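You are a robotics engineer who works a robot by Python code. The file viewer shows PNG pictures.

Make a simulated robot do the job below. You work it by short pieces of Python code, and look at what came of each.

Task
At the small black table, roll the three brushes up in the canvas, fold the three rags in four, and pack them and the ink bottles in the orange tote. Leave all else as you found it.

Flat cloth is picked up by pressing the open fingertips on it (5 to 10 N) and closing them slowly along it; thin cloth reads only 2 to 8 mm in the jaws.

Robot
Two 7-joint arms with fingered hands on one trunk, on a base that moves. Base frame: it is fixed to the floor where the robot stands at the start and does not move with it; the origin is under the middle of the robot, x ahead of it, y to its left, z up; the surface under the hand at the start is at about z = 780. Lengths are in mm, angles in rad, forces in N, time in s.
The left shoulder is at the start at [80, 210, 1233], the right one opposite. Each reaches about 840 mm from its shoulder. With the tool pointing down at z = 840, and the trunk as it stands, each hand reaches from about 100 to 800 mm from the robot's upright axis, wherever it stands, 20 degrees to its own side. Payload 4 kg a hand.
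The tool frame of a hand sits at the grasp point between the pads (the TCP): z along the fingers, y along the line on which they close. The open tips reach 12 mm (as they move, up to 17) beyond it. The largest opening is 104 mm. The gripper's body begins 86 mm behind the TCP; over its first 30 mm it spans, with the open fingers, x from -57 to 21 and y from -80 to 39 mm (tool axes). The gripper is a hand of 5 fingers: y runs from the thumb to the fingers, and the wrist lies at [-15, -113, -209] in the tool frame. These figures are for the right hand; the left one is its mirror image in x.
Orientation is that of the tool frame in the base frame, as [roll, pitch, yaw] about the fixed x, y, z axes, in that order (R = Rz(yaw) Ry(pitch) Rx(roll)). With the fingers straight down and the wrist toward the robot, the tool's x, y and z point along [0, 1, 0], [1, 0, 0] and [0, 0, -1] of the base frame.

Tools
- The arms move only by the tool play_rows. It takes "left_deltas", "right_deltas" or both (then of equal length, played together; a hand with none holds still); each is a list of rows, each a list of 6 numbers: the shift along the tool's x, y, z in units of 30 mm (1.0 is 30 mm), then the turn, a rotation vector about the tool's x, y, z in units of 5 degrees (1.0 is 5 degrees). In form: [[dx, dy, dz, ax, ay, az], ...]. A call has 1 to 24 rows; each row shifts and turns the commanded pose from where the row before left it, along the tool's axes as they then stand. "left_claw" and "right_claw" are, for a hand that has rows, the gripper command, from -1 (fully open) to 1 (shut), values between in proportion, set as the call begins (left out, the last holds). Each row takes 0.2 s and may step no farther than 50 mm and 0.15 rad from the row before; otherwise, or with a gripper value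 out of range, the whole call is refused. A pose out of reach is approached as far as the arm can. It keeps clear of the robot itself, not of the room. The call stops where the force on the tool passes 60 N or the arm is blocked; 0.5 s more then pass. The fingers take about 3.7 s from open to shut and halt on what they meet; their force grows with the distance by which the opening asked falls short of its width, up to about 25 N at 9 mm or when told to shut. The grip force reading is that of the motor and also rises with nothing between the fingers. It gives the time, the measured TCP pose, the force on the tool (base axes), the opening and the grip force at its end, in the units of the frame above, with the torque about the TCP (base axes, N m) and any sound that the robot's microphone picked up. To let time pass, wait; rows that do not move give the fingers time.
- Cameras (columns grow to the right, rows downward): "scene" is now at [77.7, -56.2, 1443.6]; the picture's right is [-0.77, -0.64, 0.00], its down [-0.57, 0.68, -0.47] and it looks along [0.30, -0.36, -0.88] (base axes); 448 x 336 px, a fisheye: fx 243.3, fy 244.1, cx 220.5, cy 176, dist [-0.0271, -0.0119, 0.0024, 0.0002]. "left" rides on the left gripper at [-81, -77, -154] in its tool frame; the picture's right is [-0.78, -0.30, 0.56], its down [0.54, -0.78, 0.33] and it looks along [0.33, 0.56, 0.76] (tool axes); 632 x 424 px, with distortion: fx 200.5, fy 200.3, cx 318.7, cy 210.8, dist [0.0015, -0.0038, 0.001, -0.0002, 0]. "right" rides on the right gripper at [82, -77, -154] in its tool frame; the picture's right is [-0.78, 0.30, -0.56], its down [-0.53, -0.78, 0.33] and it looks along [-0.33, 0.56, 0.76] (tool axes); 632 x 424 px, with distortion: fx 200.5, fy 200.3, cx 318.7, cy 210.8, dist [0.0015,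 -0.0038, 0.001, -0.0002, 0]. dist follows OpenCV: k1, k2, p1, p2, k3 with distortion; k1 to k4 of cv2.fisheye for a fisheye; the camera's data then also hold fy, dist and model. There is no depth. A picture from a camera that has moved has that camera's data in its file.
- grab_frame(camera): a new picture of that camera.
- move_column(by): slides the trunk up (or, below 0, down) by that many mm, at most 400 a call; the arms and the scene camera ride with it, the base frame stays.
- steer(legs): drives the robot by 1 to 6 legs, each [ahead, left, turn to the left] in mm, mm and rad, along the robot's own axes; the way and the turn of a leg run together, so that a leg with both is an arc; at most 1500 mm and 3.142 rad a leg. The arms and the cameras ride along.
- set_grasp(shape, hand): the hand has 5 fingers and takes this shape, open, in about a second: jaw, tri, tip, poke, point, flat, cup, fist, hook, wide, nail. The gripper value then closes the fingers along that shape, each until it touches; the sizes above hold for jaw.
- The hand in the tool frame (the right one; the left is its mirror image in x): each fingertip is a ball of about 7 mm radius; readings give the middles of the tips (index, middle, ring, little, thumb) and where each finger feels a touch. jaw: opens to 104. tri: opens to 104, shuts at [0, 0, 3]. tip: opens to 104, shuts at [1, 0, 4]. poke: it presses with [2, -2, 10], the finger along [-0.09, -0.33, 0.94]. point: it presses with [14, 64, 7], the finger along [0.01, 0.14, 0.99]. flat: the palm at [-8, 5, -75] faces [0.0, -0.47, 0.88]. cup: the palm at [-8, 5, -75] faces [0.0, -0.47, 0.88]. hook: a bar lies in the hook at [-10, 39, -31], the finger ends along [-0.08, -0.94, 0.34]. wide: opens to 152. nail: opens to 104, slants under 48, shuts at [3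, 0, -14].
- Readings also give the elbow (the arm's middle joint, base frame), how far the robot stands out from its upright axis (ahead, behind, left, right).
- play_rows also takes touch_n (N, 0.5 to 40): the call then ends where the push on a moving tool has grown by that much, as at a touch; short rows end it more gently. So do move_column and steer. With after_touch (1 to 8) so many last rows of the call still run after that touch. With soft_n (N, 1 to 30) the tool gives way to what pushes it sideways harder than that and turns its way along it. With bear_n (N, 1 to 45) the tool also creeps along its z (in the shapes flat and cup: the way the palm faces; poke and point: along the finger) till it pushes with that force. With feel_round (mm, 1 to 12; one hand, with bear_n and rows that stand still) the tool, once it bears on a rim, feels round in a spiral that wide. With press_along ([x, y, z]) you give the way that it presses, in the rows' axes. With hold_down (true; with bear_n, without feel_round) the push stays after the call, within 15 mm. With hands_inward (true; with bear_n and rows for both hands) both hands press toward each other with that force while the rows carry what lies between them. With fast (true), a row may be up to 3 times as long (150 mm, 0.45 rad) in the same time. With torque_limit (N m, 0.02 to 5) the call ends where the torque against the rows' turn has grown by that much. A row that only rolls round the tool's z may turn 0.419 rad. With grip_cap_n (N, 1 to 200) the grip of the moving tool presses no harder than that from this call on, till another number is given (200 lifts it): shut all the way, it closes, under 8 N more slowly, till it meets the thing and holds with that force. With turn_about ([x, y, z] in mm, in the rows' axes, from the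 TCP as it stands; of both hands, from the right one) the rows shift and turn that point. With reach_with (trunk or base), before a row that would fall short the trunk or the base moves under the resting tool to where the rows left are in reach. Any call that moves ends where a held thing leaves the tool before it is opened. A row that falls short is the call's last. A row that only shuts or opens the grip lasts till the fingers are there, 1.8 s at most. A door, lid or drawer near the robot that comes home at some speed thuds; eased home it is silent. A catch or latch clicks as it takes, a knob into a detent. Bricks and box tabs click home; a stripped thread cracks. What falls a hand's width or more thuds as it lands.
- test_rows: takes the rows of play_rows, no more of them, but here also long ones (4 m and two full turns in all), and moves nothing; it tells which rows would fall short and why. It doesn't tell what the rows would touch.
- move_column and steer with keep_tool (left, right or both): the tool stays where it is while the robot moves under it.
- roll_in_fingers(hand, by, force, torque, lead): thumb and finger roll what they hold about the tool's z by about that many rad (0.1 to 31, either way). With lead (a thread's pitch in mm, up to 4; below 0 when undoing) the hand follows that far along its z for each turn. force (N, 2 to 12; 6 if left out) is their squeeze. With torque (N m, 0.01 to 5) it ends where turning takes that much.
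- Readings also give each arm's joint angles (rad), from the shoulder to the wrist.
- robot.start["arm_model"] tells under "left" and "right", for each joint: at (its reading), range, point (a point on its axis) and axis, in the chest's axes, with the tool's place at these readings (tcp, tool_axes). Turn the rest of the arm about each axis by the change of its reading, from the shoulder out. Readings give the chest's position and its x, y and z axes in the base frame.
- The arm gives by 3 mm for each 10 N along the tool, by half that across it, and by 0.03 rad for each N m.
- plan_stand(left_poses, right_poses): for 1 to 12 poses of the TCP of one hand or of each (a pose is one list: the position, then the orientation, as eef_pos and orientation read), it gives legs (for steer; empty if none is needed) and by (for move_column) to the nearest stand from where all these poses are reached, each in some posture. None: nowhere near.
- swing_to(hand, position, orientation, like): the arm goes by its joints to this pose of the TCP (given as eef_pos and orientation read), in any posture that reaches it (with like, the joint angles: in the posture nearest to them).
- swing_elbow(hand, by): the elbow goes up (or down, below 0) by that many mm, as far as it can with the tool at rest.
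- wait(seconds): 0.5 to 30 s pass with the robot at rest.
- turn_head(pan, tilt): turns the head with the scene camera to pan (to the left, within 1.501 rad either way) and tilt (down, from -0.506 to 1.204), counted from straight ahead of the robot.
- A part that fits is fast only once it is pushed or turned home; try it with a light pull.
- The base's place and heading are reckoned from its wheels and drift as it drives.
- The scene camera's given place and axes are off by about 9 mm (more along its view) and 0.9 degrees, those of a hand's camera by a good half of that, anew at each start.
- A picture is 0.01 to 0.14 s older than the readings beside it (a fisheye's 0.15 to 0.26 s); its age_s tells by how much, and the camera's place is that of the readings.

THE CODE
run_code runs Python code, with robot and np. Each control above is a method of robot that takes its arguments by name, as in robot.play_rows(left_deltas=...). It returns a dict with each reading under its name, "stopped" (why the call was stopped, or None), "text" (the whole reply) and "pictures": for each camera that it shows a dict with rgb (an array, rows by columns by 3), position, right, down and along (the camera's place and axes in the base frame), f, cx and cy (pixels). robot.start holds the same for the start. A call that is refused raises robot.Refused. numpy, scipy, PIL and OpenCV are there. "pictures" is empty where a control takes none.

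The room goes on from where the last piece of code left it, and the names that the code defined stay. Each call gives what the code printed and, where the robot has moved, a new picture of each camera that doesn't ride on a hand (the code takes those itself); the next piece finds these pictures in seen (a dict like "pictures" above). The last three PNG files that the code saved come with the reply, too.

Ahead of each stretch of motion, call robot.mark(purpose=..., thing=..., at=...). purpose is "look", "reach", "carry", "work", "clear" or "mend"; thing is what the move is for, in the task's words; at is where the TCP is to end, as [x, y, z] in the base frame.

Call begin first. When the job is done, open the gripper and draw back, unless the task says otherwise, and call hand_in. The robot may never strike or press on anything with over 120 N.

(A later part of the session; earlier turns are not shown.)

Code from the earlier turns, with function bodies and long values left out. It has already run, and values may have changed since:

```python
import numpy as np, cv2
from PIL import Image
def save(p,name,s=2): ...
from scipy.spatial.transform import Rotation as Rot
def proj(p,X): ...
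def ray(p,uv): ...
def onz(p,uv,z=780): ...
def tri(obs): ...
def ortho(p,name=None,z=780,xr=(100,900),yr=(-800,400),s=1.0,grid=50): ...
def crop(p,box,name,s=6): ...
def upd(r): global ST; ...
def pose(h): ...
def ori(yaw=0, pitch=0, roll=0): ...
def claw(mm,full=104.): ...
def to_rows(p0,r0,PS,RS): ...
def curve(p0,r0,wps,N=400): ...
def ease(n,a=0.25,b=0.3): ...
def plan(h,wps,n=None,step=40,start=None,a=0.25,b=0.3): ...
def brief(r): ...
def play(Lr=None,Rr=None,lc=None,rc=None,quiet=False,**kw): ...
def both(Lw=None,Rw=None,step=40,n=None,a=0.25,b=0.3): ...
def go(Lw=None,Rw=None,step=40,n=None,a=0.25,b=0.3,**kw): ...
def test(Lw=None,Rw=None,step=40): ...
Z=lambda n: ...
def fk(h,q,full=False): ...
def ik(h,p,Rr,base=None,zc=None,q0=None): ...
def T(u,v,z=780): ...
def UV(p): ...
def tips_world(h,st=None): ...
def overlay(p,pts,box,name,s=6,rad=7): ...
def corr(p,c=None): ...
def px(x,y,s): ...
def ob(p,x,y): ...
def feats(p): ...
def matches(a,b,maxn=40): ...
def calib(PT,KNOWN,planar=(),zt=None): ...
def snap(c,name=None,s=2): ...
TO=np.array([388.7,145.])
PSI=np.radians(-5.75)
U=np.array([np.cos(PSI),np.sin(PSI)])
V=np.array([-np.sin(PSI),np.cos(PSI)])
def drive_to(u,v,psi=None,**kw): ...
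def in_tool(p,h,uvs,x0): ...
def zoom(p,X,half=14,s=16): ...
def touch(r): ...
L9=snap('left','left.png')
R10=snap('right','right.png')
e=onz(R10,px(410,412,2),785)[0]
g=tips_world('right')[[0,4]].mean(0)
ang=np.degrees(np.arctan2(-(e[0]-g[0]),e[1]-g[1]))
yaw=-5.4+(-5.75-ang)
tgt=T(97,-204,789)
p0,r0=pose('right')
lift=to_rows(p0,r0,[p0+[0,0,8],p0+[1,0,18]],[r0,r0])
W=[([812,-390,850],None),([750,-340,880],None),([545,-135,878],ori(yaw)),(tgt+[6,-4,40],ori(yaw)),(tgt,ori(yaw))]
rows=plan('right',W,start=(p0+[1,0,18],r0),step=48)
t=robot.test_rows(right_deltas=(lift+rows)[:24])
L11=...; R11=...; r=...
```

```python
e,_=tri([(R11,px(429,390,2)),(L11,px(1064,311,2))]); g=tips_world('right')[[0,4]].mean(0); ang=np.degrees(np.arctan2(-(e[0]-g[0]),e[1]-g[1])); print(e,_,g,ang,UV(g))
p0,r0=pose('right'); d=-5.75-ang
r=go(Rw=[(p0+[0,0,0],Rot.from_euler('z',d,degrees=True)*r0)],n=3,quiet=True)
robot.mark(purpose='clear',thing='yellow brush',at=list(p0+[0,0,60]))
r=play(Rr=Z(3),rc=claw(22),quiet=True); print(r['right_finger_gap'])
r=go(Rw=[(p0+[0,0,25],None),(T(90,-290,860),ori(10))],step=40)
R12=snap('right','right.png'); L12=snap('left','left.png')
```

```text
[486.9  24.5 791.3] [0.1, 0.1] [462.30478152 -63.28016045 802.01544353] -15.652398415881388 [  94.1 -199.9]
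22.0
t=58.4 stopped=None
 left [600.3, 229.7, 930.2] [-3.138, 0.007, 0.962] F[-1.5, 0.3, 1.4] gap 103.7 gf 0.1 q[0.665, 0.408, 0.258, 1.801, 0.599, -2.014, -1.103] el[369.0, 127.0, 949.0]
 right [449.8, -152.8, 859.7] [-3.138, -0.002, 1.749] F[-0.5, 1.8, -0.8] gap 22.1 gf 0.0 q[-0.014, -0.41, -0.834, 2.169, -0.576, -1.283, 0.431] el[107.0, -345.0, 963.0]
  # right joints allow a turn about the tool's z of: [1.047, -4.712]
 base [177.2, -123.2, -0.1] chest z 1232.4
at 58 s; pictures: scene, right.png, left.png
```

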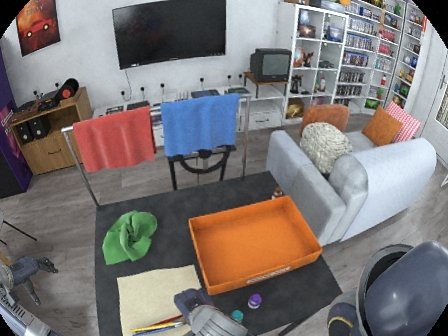

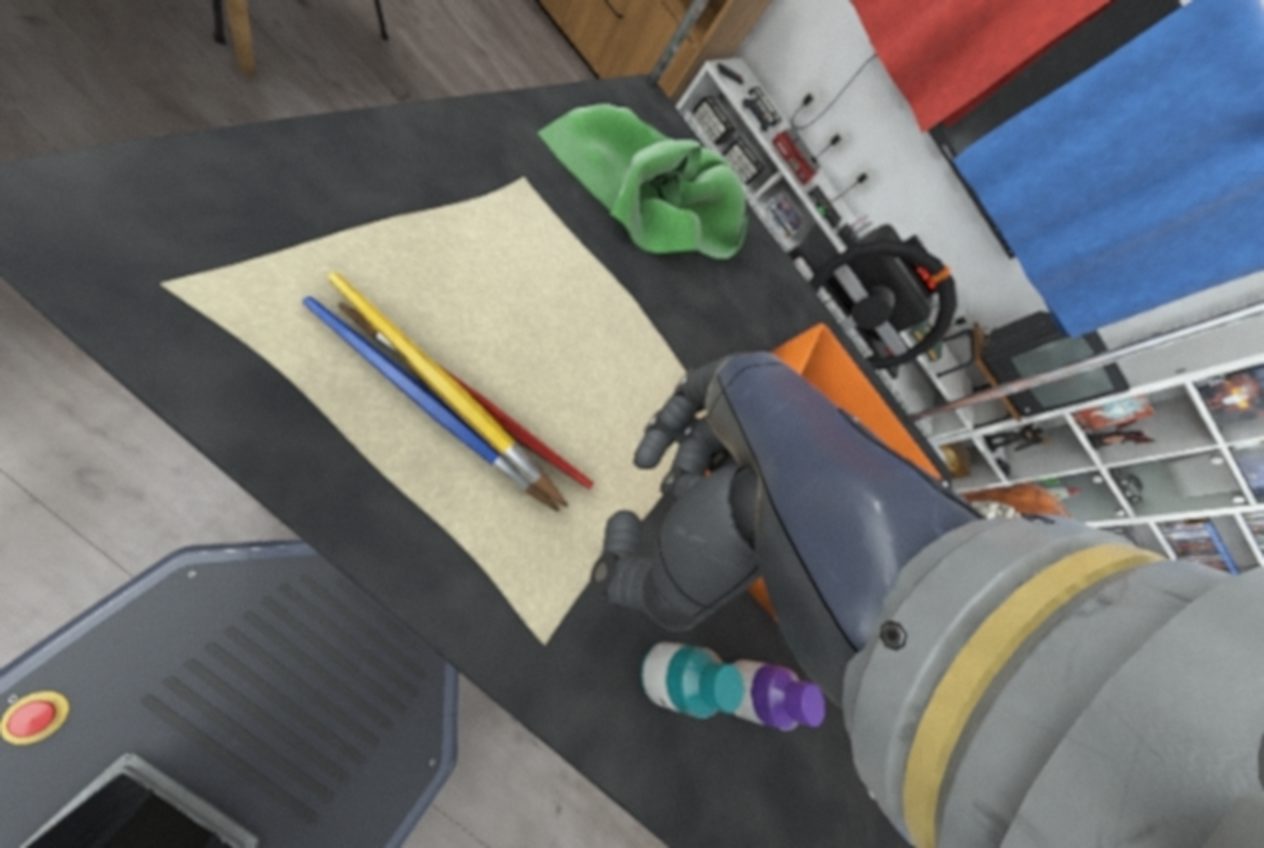

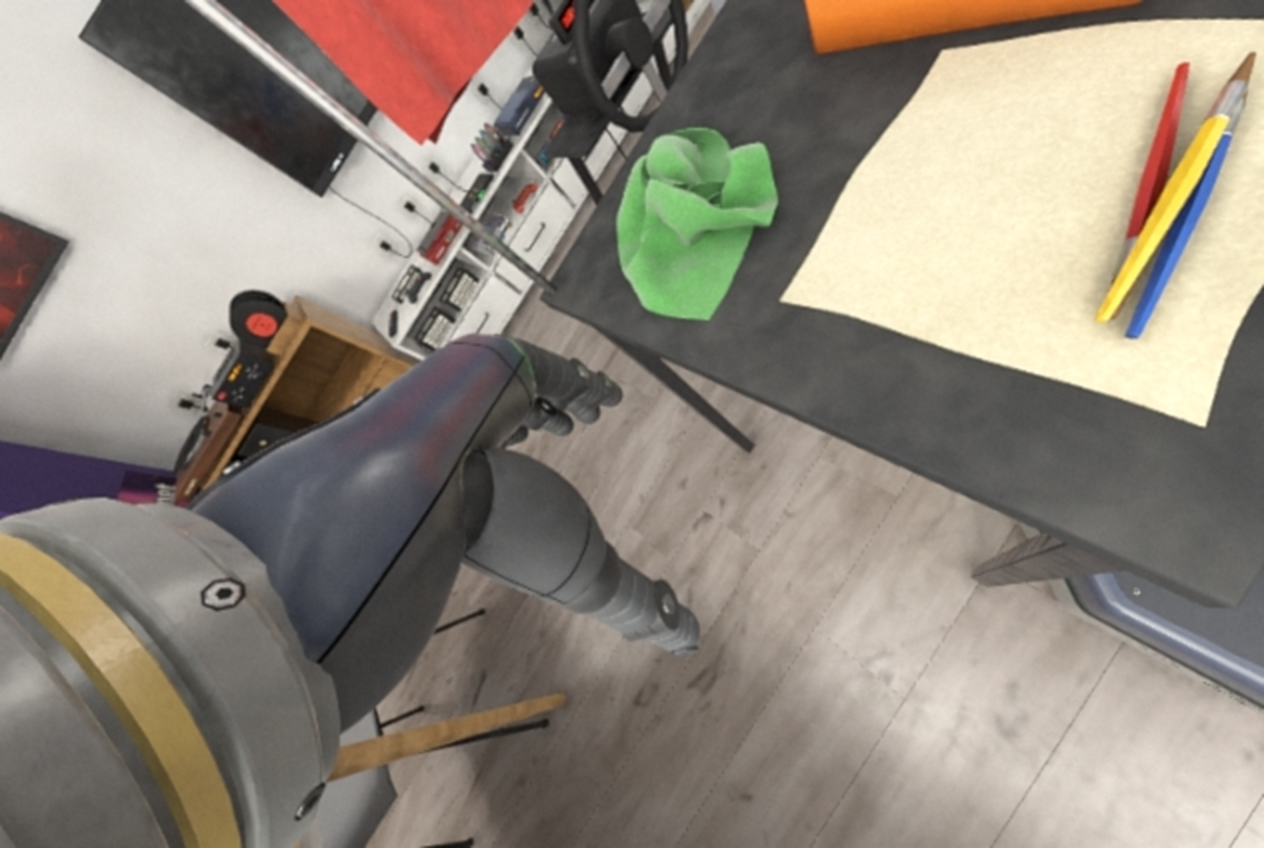

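```python
robot.mark(purpose='reach',thing='canvas',at=list(T(50,-308,800)))
r=drive_to(-340,-201)
r=upd(robot.turn_head(pan=0.0,tilt=0.95))
r=upd(robot.set_grasp(shape='jaw',hand='right'))
Y0=np.degrees(PSI)
Lw=[(T(50,-60,880),ori(Y0-15)),(T(50,-90,825),ori(Y0-15))]; Rw=[(T(30,-295,855),ori(Y0+15)),(T(48,-310,825),ori(Y0+15))]
t=test(Lw,Rw)
if 'every row' in t['text']:
    r=go(Lw,Rw,n=14,lc=claw(27),rc=claw(27)); print(r['left_fingertips'],r['right_fingertips'])
    R13=snap('right','right.png'); L13=snap('left','left.png'); S13=snap('scene')
def orthoT(p,name=None,z=782,ur=(0,320),vr=(-400,0),s=2.5,grid=20):
    us=np.arange(ur[1],ur[0],-1/s); vs=np.arange(vr[1],vr[0],-1/s)
    Vv,Uu=np.meshgrid(vs,us); XY=TO+Uu.reshape(-1,1)*U+Vv.reshape(-1,1)*V
    uv=proj(p,np.c_[XY,np.full(len(XY),z)]).astype(np.float32)
    im=np.ascontiguousarray(cv2.remap(p['rgb'],uv[:,0].reshape(Uu.shape),uv[:,1].reshape(Uu.shape),cv2.INTER_CUBIC))
    ov=im.copy(); G=lambda a,b:range(int(np.ceil(a/grid))*grid,int(b)+1,grid)
    for x in G(*ur): q=int(round((ur[1]-x)*s)); cv2.line(ov,(0,q),(im.shape[1],q),(0,200,255),1)
    for y in G(*vr): q=int(round((vr[1]-y)*s)); cv2.line(ov,(q,0),(q,im.shape[0]),(0,200,255),1)
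    im=cv2.addWeighted(im,0.75,ov,0.25,0)
    for x in G(*ur): cv2.putText(im,str(x),(2,int((ur[1]-x)*s)-2),0,0.4,(255,255,0),1)
    for y in G(*vr): cv2.putText(im,str(y),(int((vr[1]-y)*s)+2,12),0,0.35,(255,255,0),1)
    if name: Image.fromarray(im).save(name)
    return im
Image.fromarray(np.vstack([orthoT(L13,ur=(0,170),s=3),orthoT(R13,ur=(0,170),s=3)])).save('o.png')
```

```text
t=60.4 stopped=None
 left [454.0, 332.4, 930.2] [-3.14, 0.003, 0.962] F[0.3, -0.4, -1.4] gap 103.7 gf 0.2 q[0.667, 0.407, 0.26, 1.803, 0.599, -2.012, -1.107] el[224.0, 228.0, 949.0]
 right [304.0, -50.4, 860.4] [3.14, 0.002, 1.751] F[-0.5, -0.1, 0.2] gap 22.1 gf 0.1 q[-0.017, -0.412, -0.838, 2.169, -0.586, -1.281, 0.436] el[-39.0, -244.0, 963.0]
 base [33.2, -20.3, -0.099] chest z 1232.4
every row is in reach
left fingertips at the last pose, as now bent (base frame): [[481.0, 25.0, 822.0], [488.0, 40.0, 821.0], [495.0, 56.0, 825.0], [498.0, 71.0, 844.0], [374.0, 72.0, 823.0]]
right fingertips at the last pose, as now bent (base frame): [[462.0, -152.0, 822.0], [465.0, -169.0, 821.0], [469.0, -186.0, 825.0], [466.0, -201.0, 843.0], [346.0, -177.0, 824.0]]
t=67.0 stopped=None
 left [429.3, 50.9, 824.9] [-3.14, 0.0, 1.204] F[0.4, -0.1, 1.1] gap 27.2 gf 0.0 q[0.03, -0.213, -0.248, 2.019, -0.01, -1.169, -0.07] el[54.0, 189.0, 943.0]
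 right [405.1, -167.8, 825.1] [-3.138, -0.002, 1.733] F[-1.1, -0.9, -0.3] gap 26.4 gf 0.1 q[0.166, -0.229, -0.382, 2.025, -0.037, -1.168, -0.08] el[9.0, -224.0, 944.0]
  # left joints allow a turn about the tool's z of: [4.014, -1.396]
  # right joints allow a turn about the tool's z of: [1.396, -4.014]
 base [33.2, -20.3, -0.099] chest z 1232.4
[[-6.0, 20.5, 4.2], [11.7, 19.9, 4.1], [27.3, 21.9, -0.7], [42.9, 23.2, -11.8], [0.0, -20.4, 3.2]] [[5.3, 20.2, 3.7], [-10.1, 21.0, 4.2], [-27.1, 21.1, -0.3], [-42.4, 22.6, -11.7], [0.1, -20.7, 3.2]]
at 67 s; pictures: scene, right.png, left.png, o.png
```

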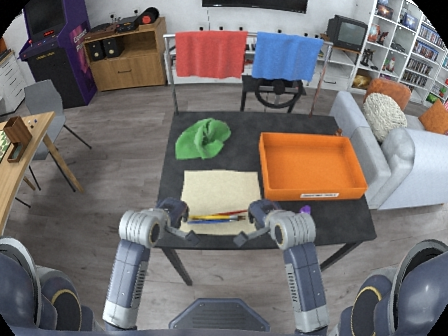

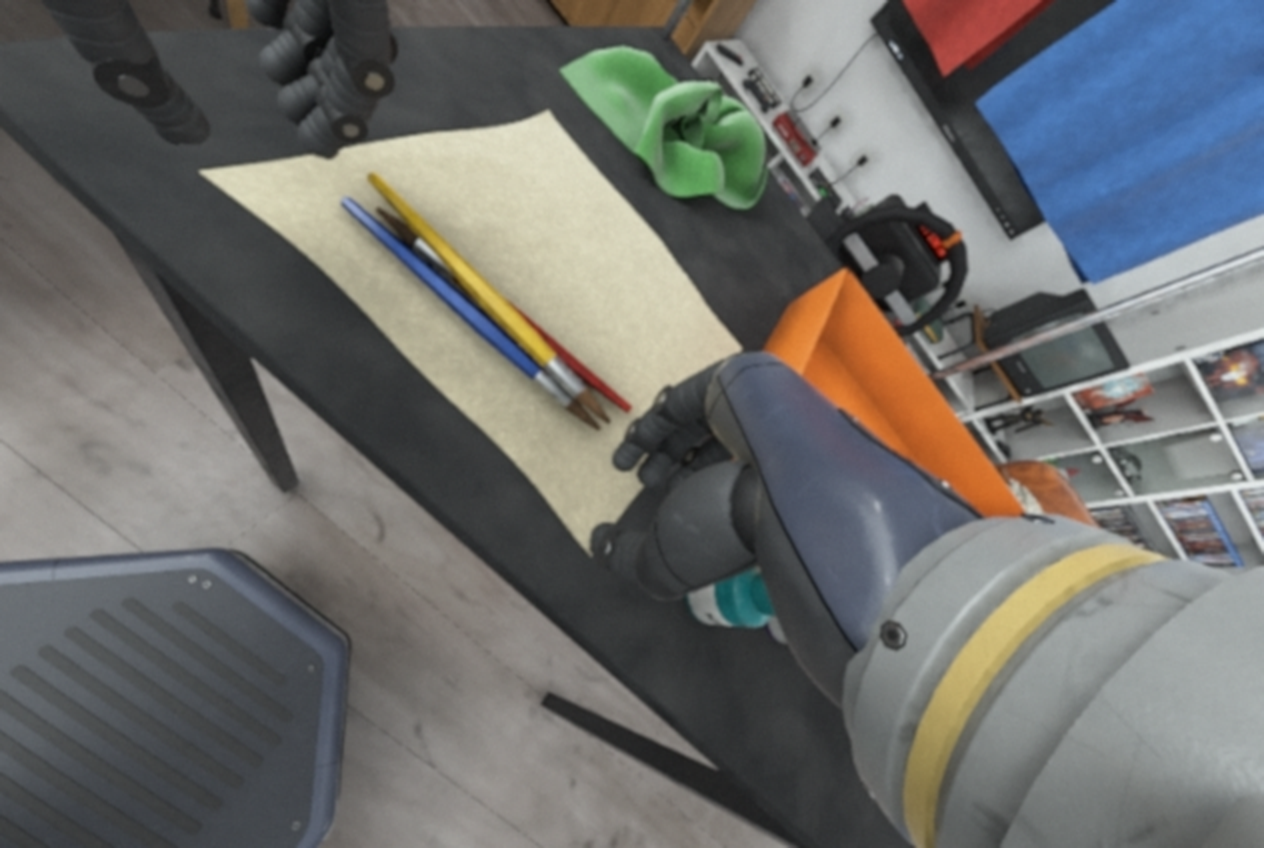

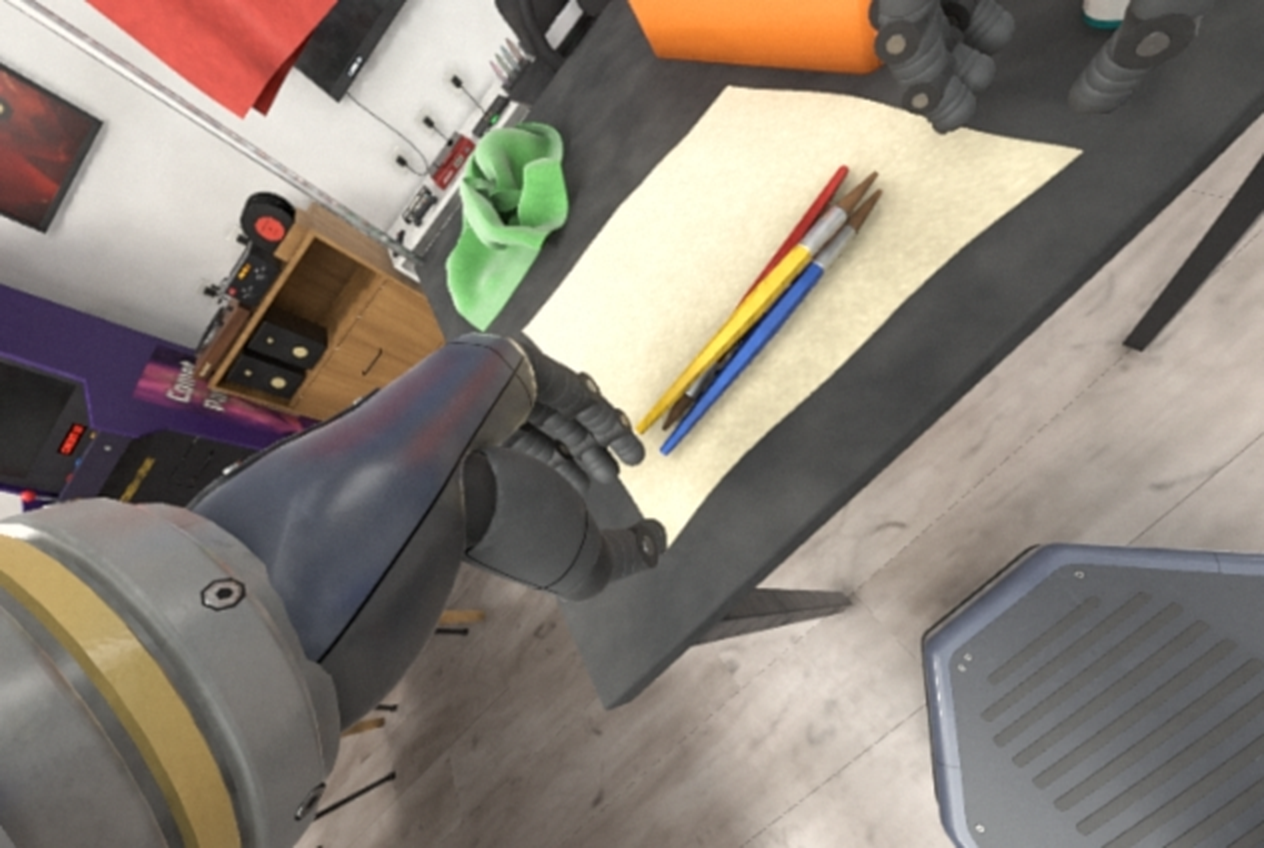

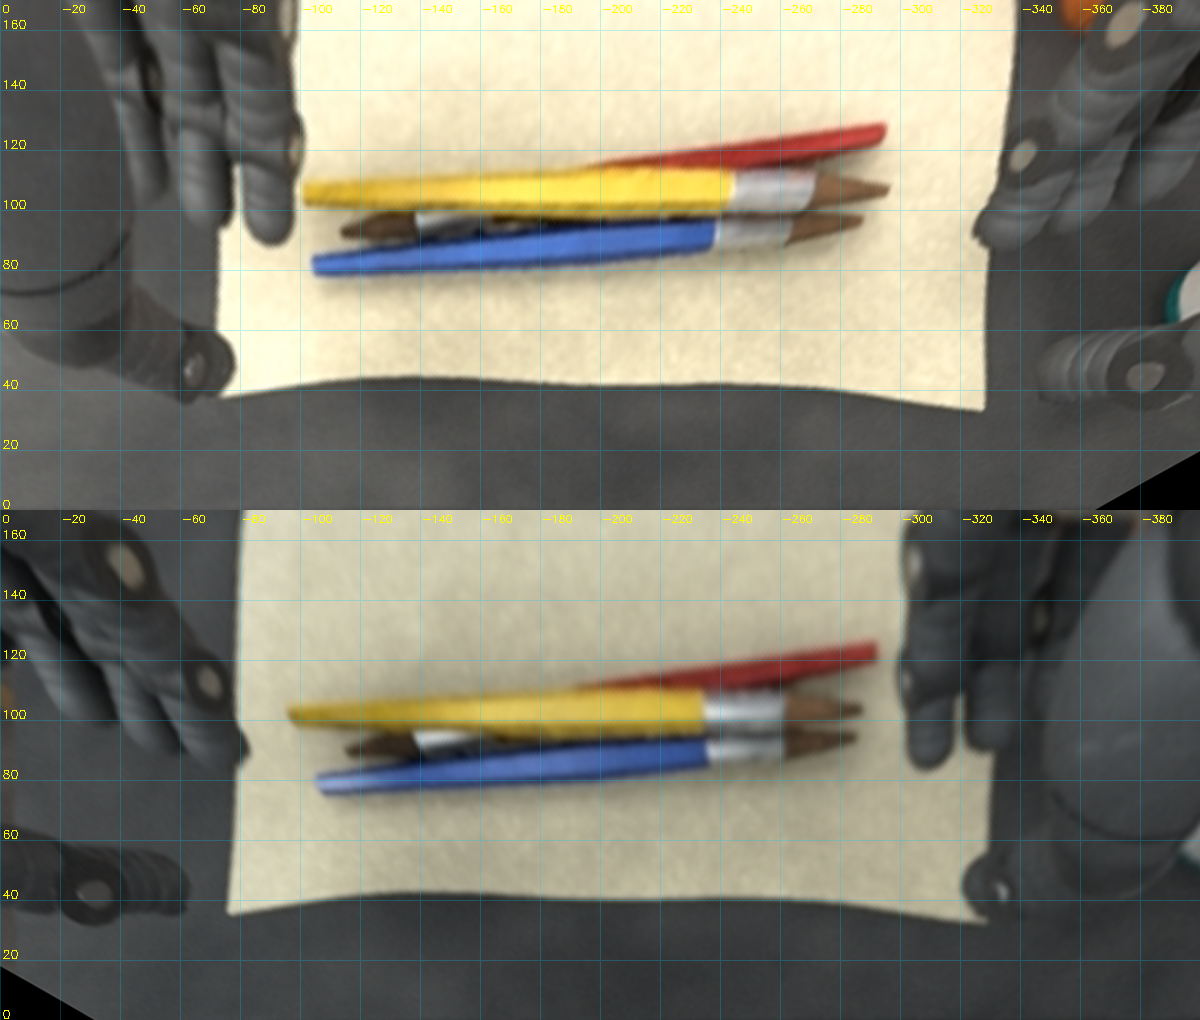

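```python
robot.mark(purpose='reach',thing='canvas',at=list(T(52,-89,793)))
r=go([(T(52,-89,796),ori(Y0-15))],[(T(47,-310,796),ori(Y0+15))],n=4,quiet=True); print(r['left_wrist_force'],r['right_wrist_force'],touch(r))
r=play(Z(6),Z(6),bear_n=6)
R14=snap('right','right.png'); L14=snap('left','left.png')
```

```text
[0.6, 0.5, 1.7] [-1.1, 0.4, 0.3] []
t=70.1 stopped=None
 left [431.4, 51.5, 792.3] [-3.141, 0.0, 1.213] F[-0.7, -0.1, 7.0] gap 27.3 gf 0.1 q[0.033, -0.237, -0.237, 1.923, -0.009, -1.047, -0.077] el[47.0, 189.0, 946.0]
 right [404.0, -167.1, 792.1] [3.135, 0.0, 1.733] F[0.9, 0.6, 5.4] gap 27.6 gf 0.2 q[0.164, -0.271, -0.361, 1.934, -0.035, -1.03, -0.101] el[-3.0, -221.0, 949.0]
  # left_mean force: [-0.02, 0.06, 3.69]
  # left_touch: [-, -, -, -, [-4.2, -25.4, 11.3]]
  # right_mean force: [0.55, 0.55, 4.51]
  # right_touch: [-, -, -, -, [4.3, -24.6, 11.9]]
  # left joints allow a turn about the tool's z of: [3.84, -1.571]
  # right joints allow a turn about the tool's z of: [1.571, -4.014]
 base [33.2, -20.3, -0.099] chest z 1232.4
at 70 s; pictures: scene, right.png, left.png
```

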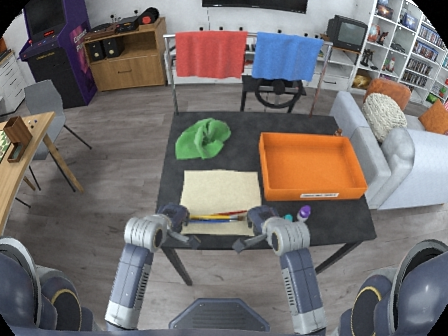

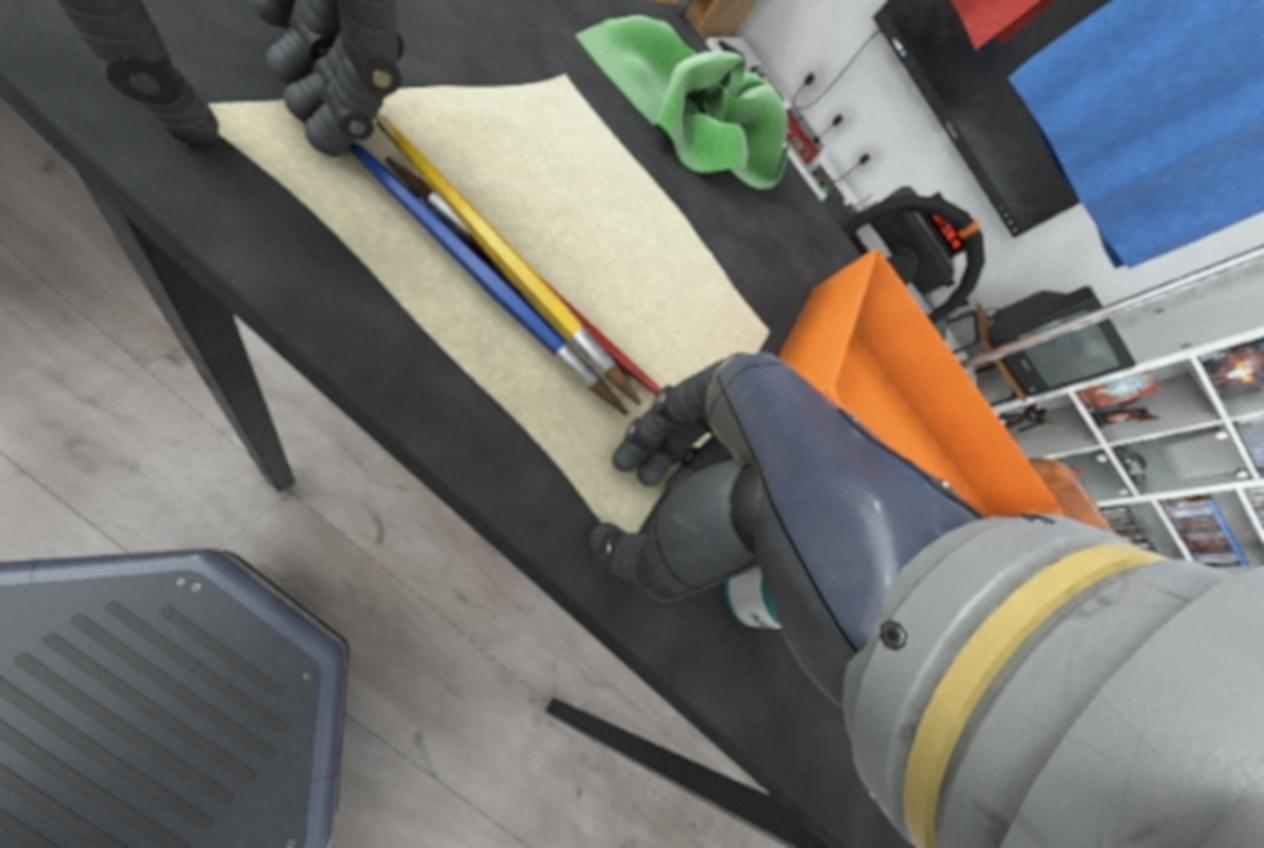

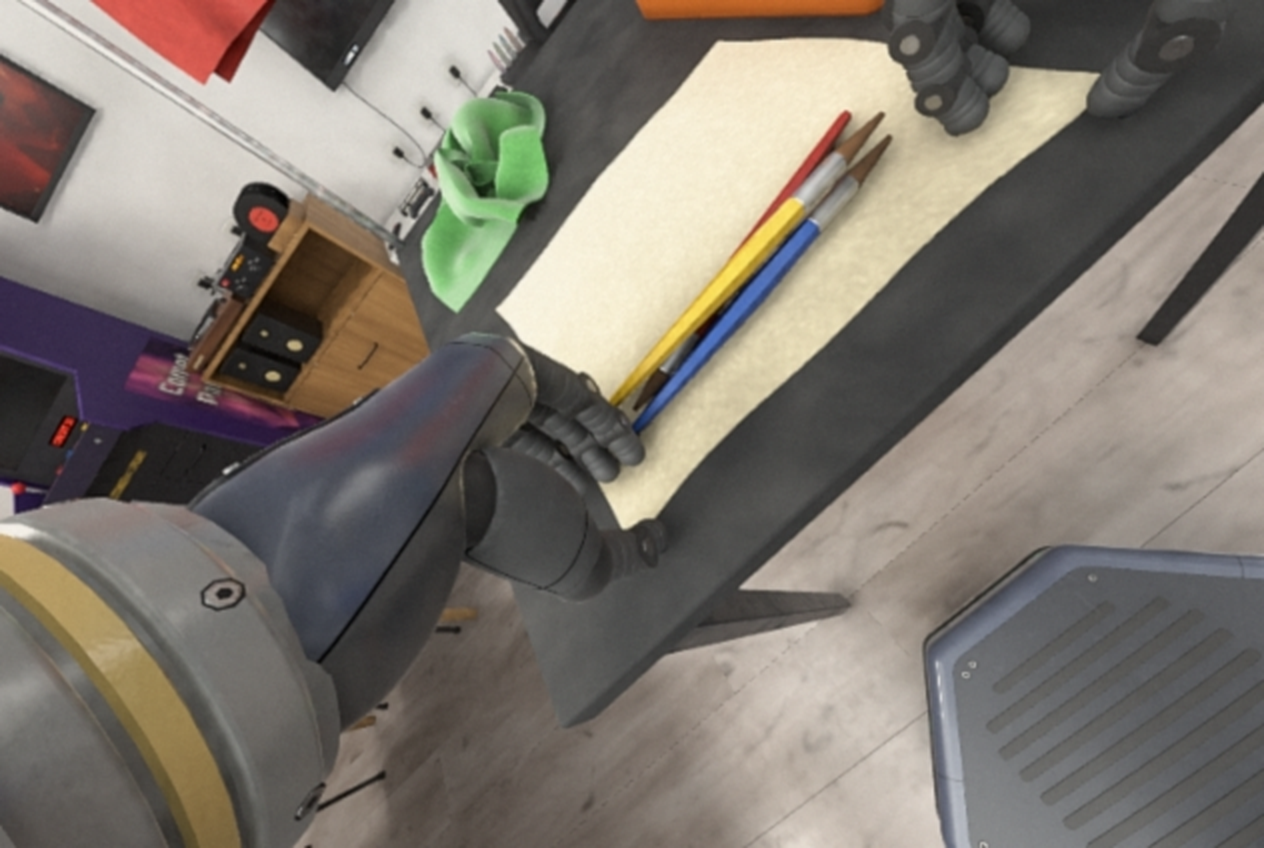

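```python
robot.mark(purpose='work',thing='canvas',at=list(T(60,-91,793)))
rows=[[0,0,0,0.3,0,0]]*2+Z(2)
r=play(rows,rows,bear_n=7,quiet=True); print(r['left_eef_pos'],r['right_eef_pos'],r['left_wrist_force'],r['right_wrist_force'],touch(r))
rows=[[0,2/30,0,0,0,0]]*5+Z(4)
r=play(rows,rows,bear_n=7,lc=1,rc=1,grip_cap_n=16)
R15=snap('right'); L15=snap('left')
crop(R15,(0,0,420,330),'right.png',3); crop(L15,(230,0,632,330),'left.png',3)
```

```text
[431.9, 51.3, 793.1] [405.2, -166.9, 792.6] [-0.4, -0.2, 6.5] [-1.1, 1.0, 7.7] []
t=73.8 stopped=None
 left [440.5, 45.9, 792.2] [-3.1, 0.005, 1.211] F[-0.5, -3.3, 5.5] gap 0.0 gf 15.9 q[0.028, -0.159, -0.253, 1.883, -0.007, -1.126, -0.047] el[69.0, 188.0, 939.0]
 right [414.6, -164.6, 792.5] [-3.101, -0.002, 1.733] F[-1.9, 4.1, 9.0] gap 0.0 gf 15.9 q[0.161, -0.183, -0.387, 1.894, -0.037, -1.121, -0.054] el[22.1, -228.0, 941.0]
  # left_mean force: [-1.53, -1.49, 6.45]
  # right_mean force: [-1.61, 3.09, 7.97]
  # right_touch: [-, [-9.3, -1.2, 12.1], -, -, -]
  # left joints allow a turn about the tool's z of: [3.665, -1.571]
  # right joints allow a turn about the tool's z of: [1.571, -3.84]
 base [33.1, -20.3, -0.099] chest z 1232.4
at 74 s; pictures: scene, right.png, left.png
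```

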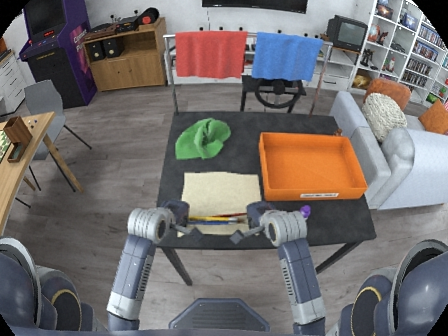

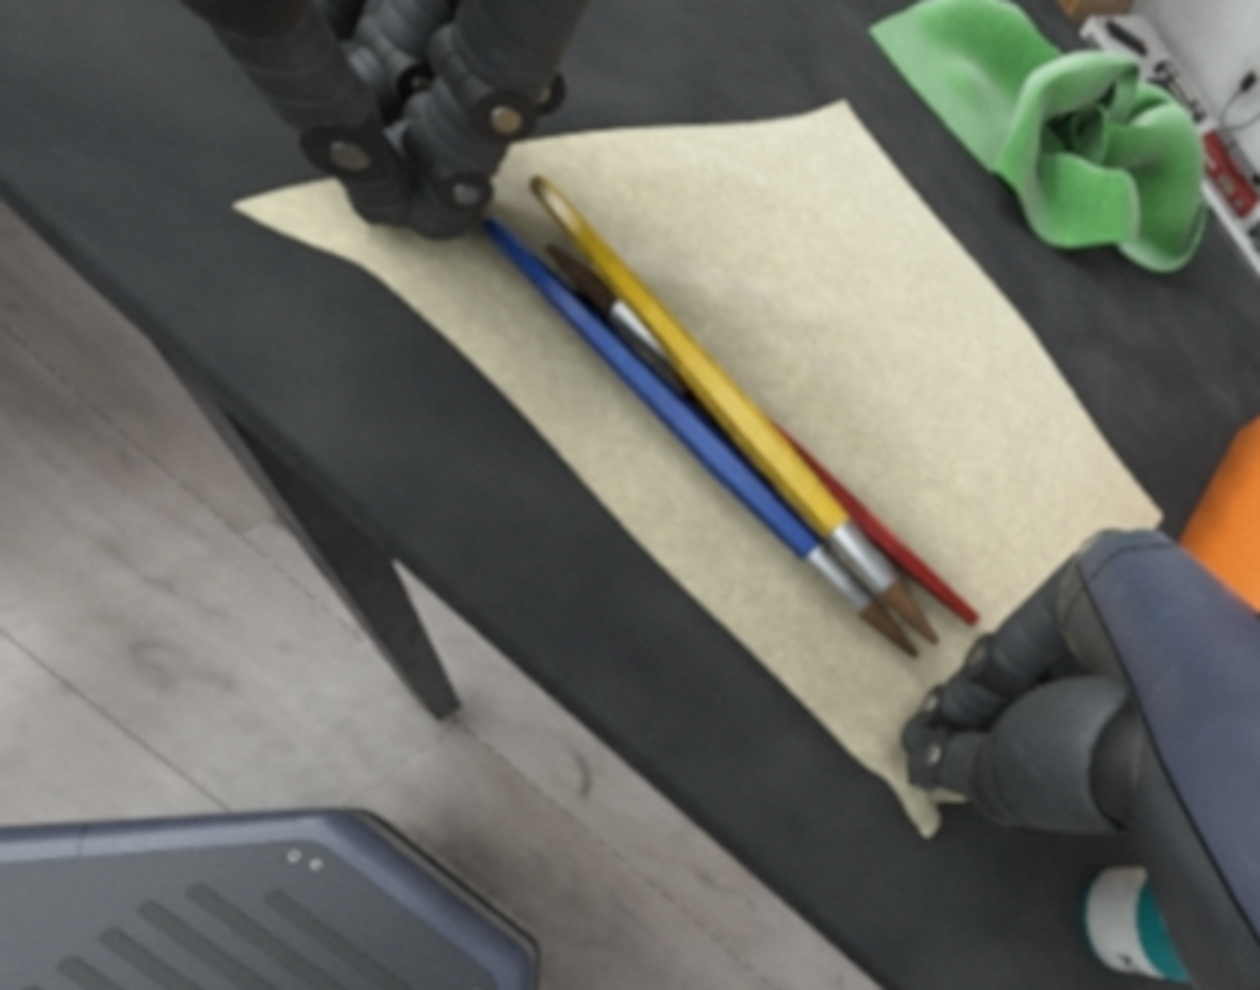

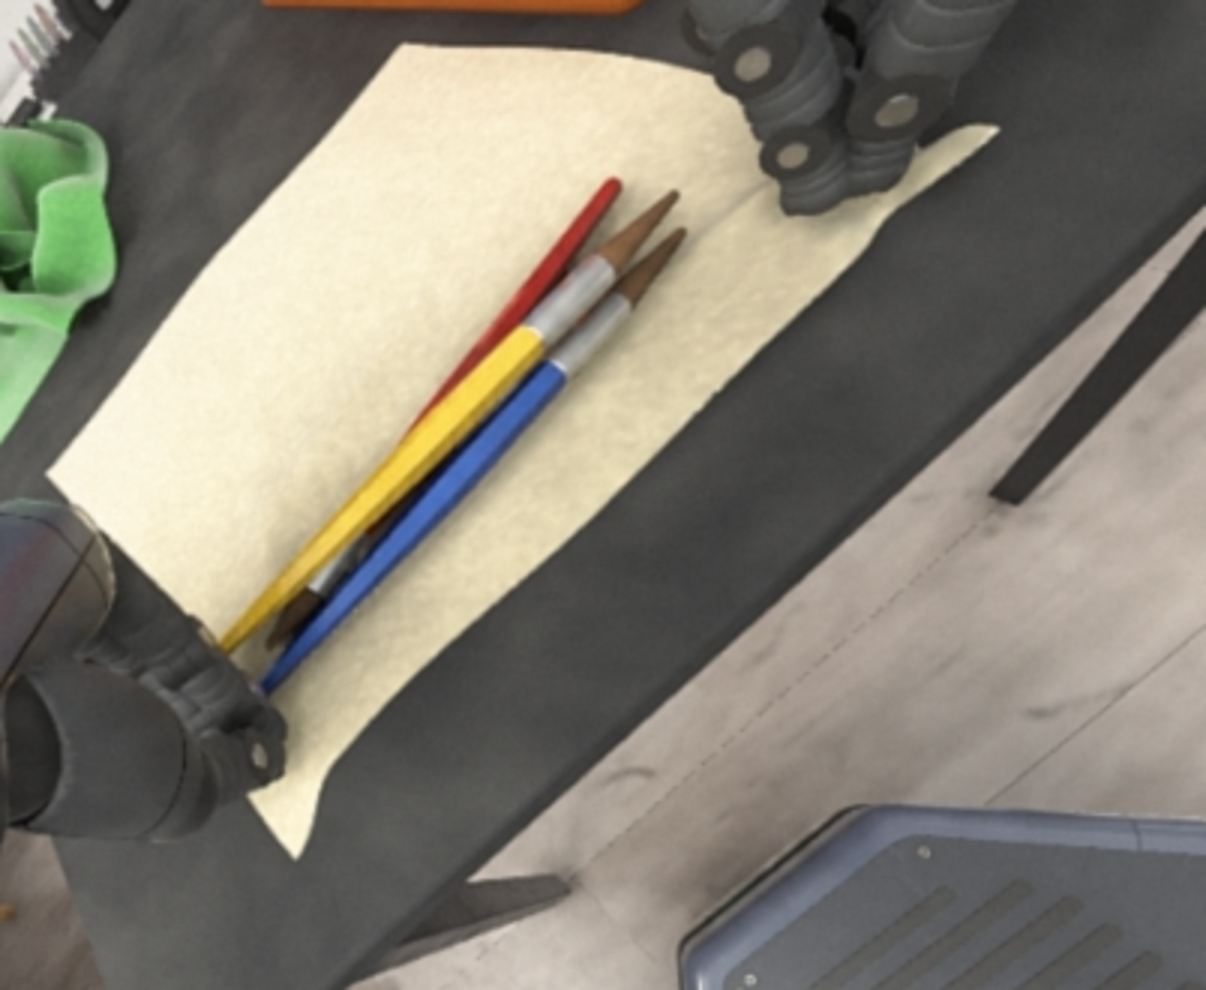

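```python
robot.mark(purpose='mend',thing='canvas',at=list(T(61,-91,808)))
pl,rl=pose('left'); pr,rr=pose('right')
r=go([(pl+[0,0,16],None)],[(pr+[0,0,16],None)],n=3)
R16=snap('right'); L16=snap('left')
crop(R16,(0,0,420,330),'right.png',3); crop(L16,(230,0,632,330),'left.png',3)
Image.fromarray(np.vstack([orthoT(L16,ur=(0,170),s=3),orthoT(R16,ur=(0,170),s=3)])).save('o.png')
```

```text
t=74.9 stopped=None
 left [440.9, 47.9, 804.5] [-3.093, 0.002, 1.213] F[0.6, -0.2, -2.3] gap 0.0 gf 7.4 q[0.026, -0.148, -0.255, 1.92, -0.012, -1.18, -0.044] el[73.0, 188.0, 939.0]
 right [414.4, -166.1, 805.0] [-3.093, -0.002, 1.731] F[-0.2, 1.9, -1.6] gap 0.0 gf 10.4 q[0.159, -0.171, -0.389, 1.932, -0.037, -1.175, -0.051] el[25.0, -229.0, 940.0]
  # left joints allow a turn about the tool's z of: [3.84, -1.571]
  # right joints allow a turn about the tool's z of: [1.396, -3.84]
 base [33.2, -20.3, -0.099] chest z 1232.4
at 77 s; pictures: scene, right.png, left.png, o.png
```

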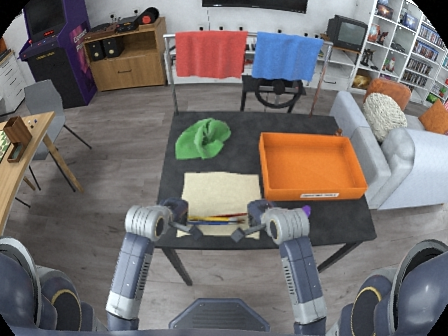

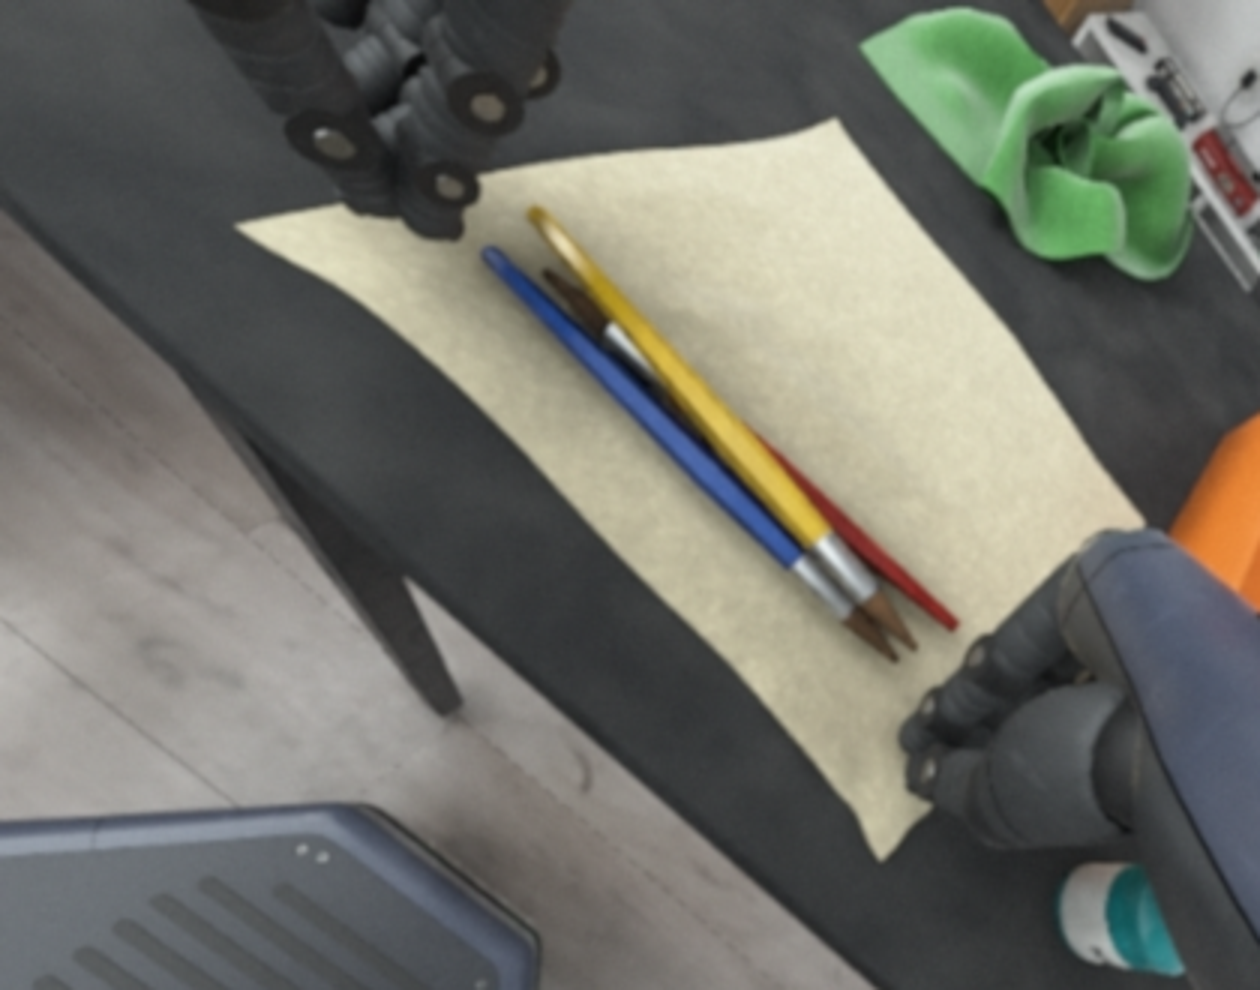

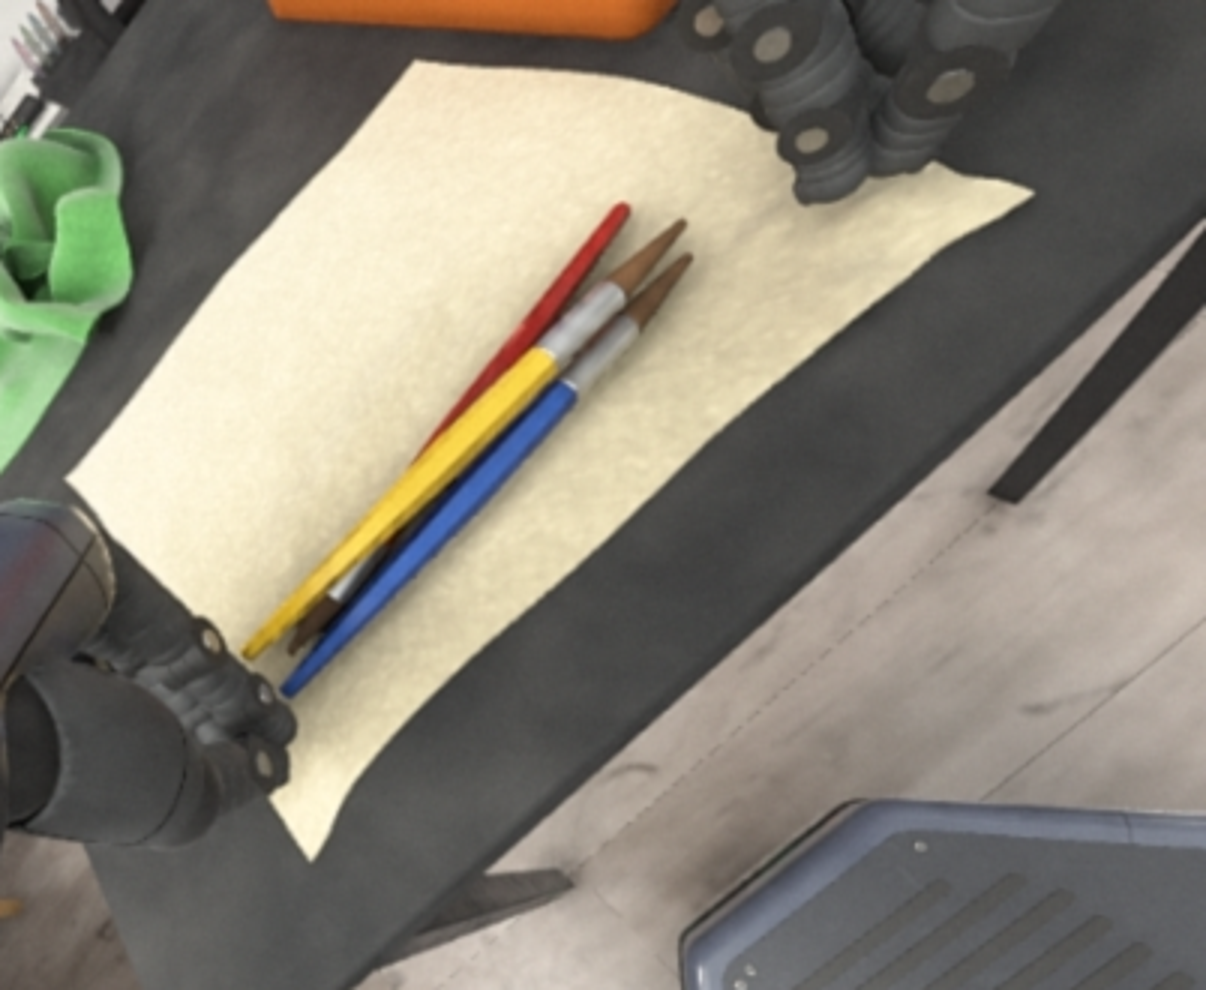

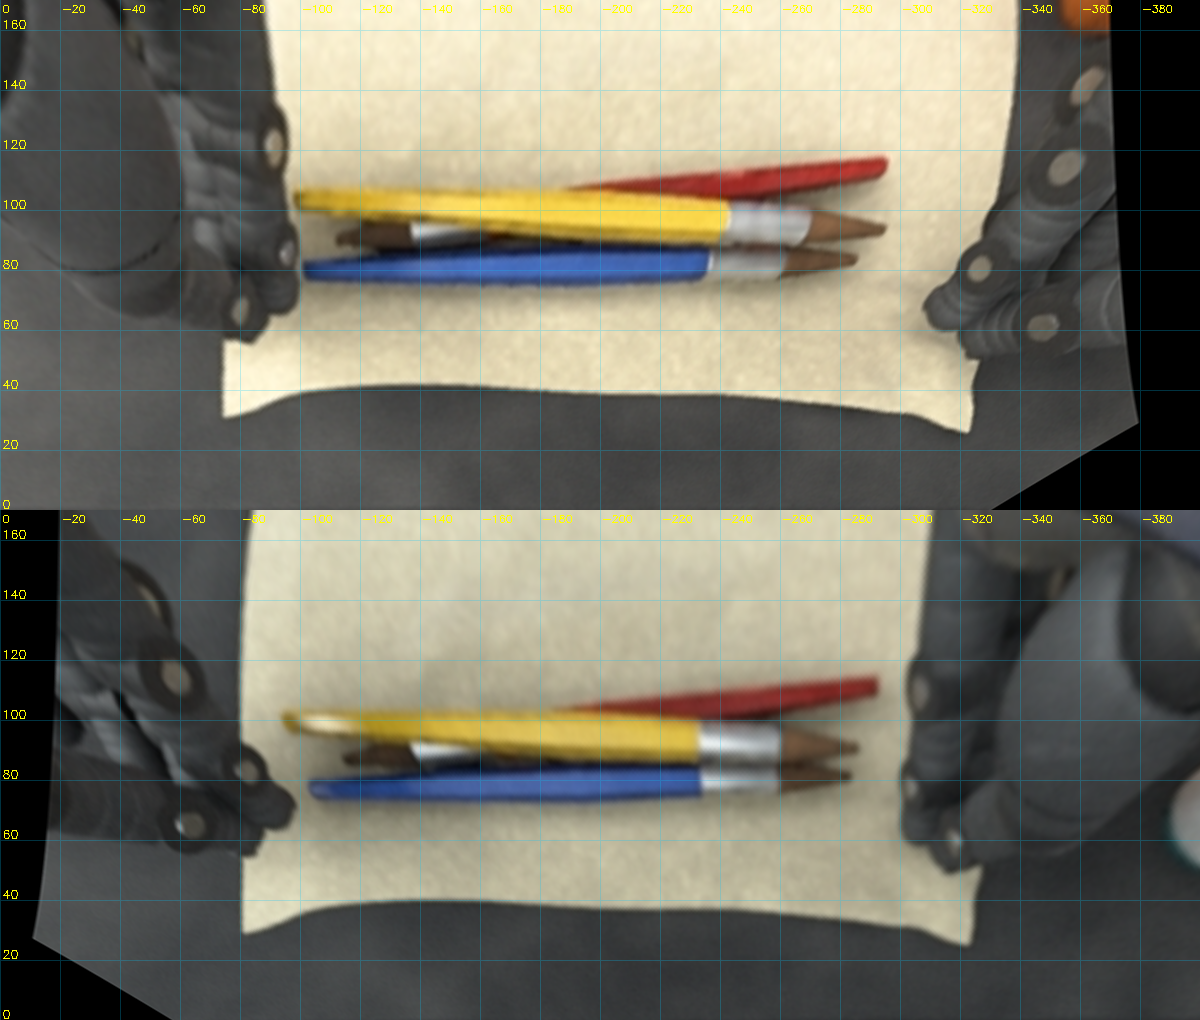

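```python
robot.mark(purpose='work',thing='canvas',at=list(T(8,-84,793)))
oL=ori(Y0-15,-3); oR=ori(Y0+15,-3)
r=go([(T(68,-85,803),oL),(T(68,-85,794),oL)],[(T(65,-305,803),oR),(T(65,-305,794),oR)],n=3,lc=claw(4),rc=claw(4),quiet=True); print(r['left_wrist_force'],r['right_wrist_force'],r['left_finger_gap'])
r=play(Z(4),Z(4),bear_n=5,quiet=True); print(r['left_eef_pos'],r['right_eef_pos'],r['left_wrist_force'],r['right_wrist_force'],touch(r))
pl,rl=pose('left'); pr,rr=pose('right'); U3=np.r_[U,0]; V3=np.r_[V,0]; UP=np.array([0,0,1.])
r=go([(pl-61*U3,None)],[(pr-57*U3,None)],n=11,bear_n=5)
R17=snap('right'); L17=snap('left')
crop(R17,(0,0,420,330),'right.png',3); crop(L17,(230,0,632,330),'left.png',3)
Image.fromarray(np.vstack([orthoT(L17,ur=(-50,120),s=3),orthoT(R17,ur=(-50,120),s=3)])).save('o.png')
```

```text
[0.7, 0.3, 0.3] [-0.3, 0.6, 0.9] 6.8
[448.1, 53.6, 792.5] [422.7, -165.0, 792.2] [-0.1, -0.5, 5.8] [-0.3, 1.2, 5.2] ['left_touch: [[-9.8, 9.0, 12.0], -, -, -, -]']
t=82.2 stopped=None
 left [387.4, 59.9, 792.8] [-3.089, -0.002, 1.208] F[2.0, -0.2, 4.6] gap 5.6 gf 0.1 q[0.019, -0.363, -0.232, 2.023, -0.038, -1.075, -0.082] el[12.0, 193.0, 959.0]
 right [366.2, -158.6, 792.6] [-3.093, 0.002, 1.731] F[1.5, 1.5, 3.8] gap 4.2 gf 0.1 q[0.133, -0.367, -0.372, 2.011, -0.098, -1.07, -0.063] el[-29.0, -218.0, 959.0]
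  # left joints allow a turn about the tool's z of: [1.745, -1.396]
  # right joints allow a turn about the tool's z of: [1.396, -1.92]
 base [33.2, -20.3, -0.099] chest z 1232.4
at 82 s; pictures: scene, right.png, left.png, o.png
```

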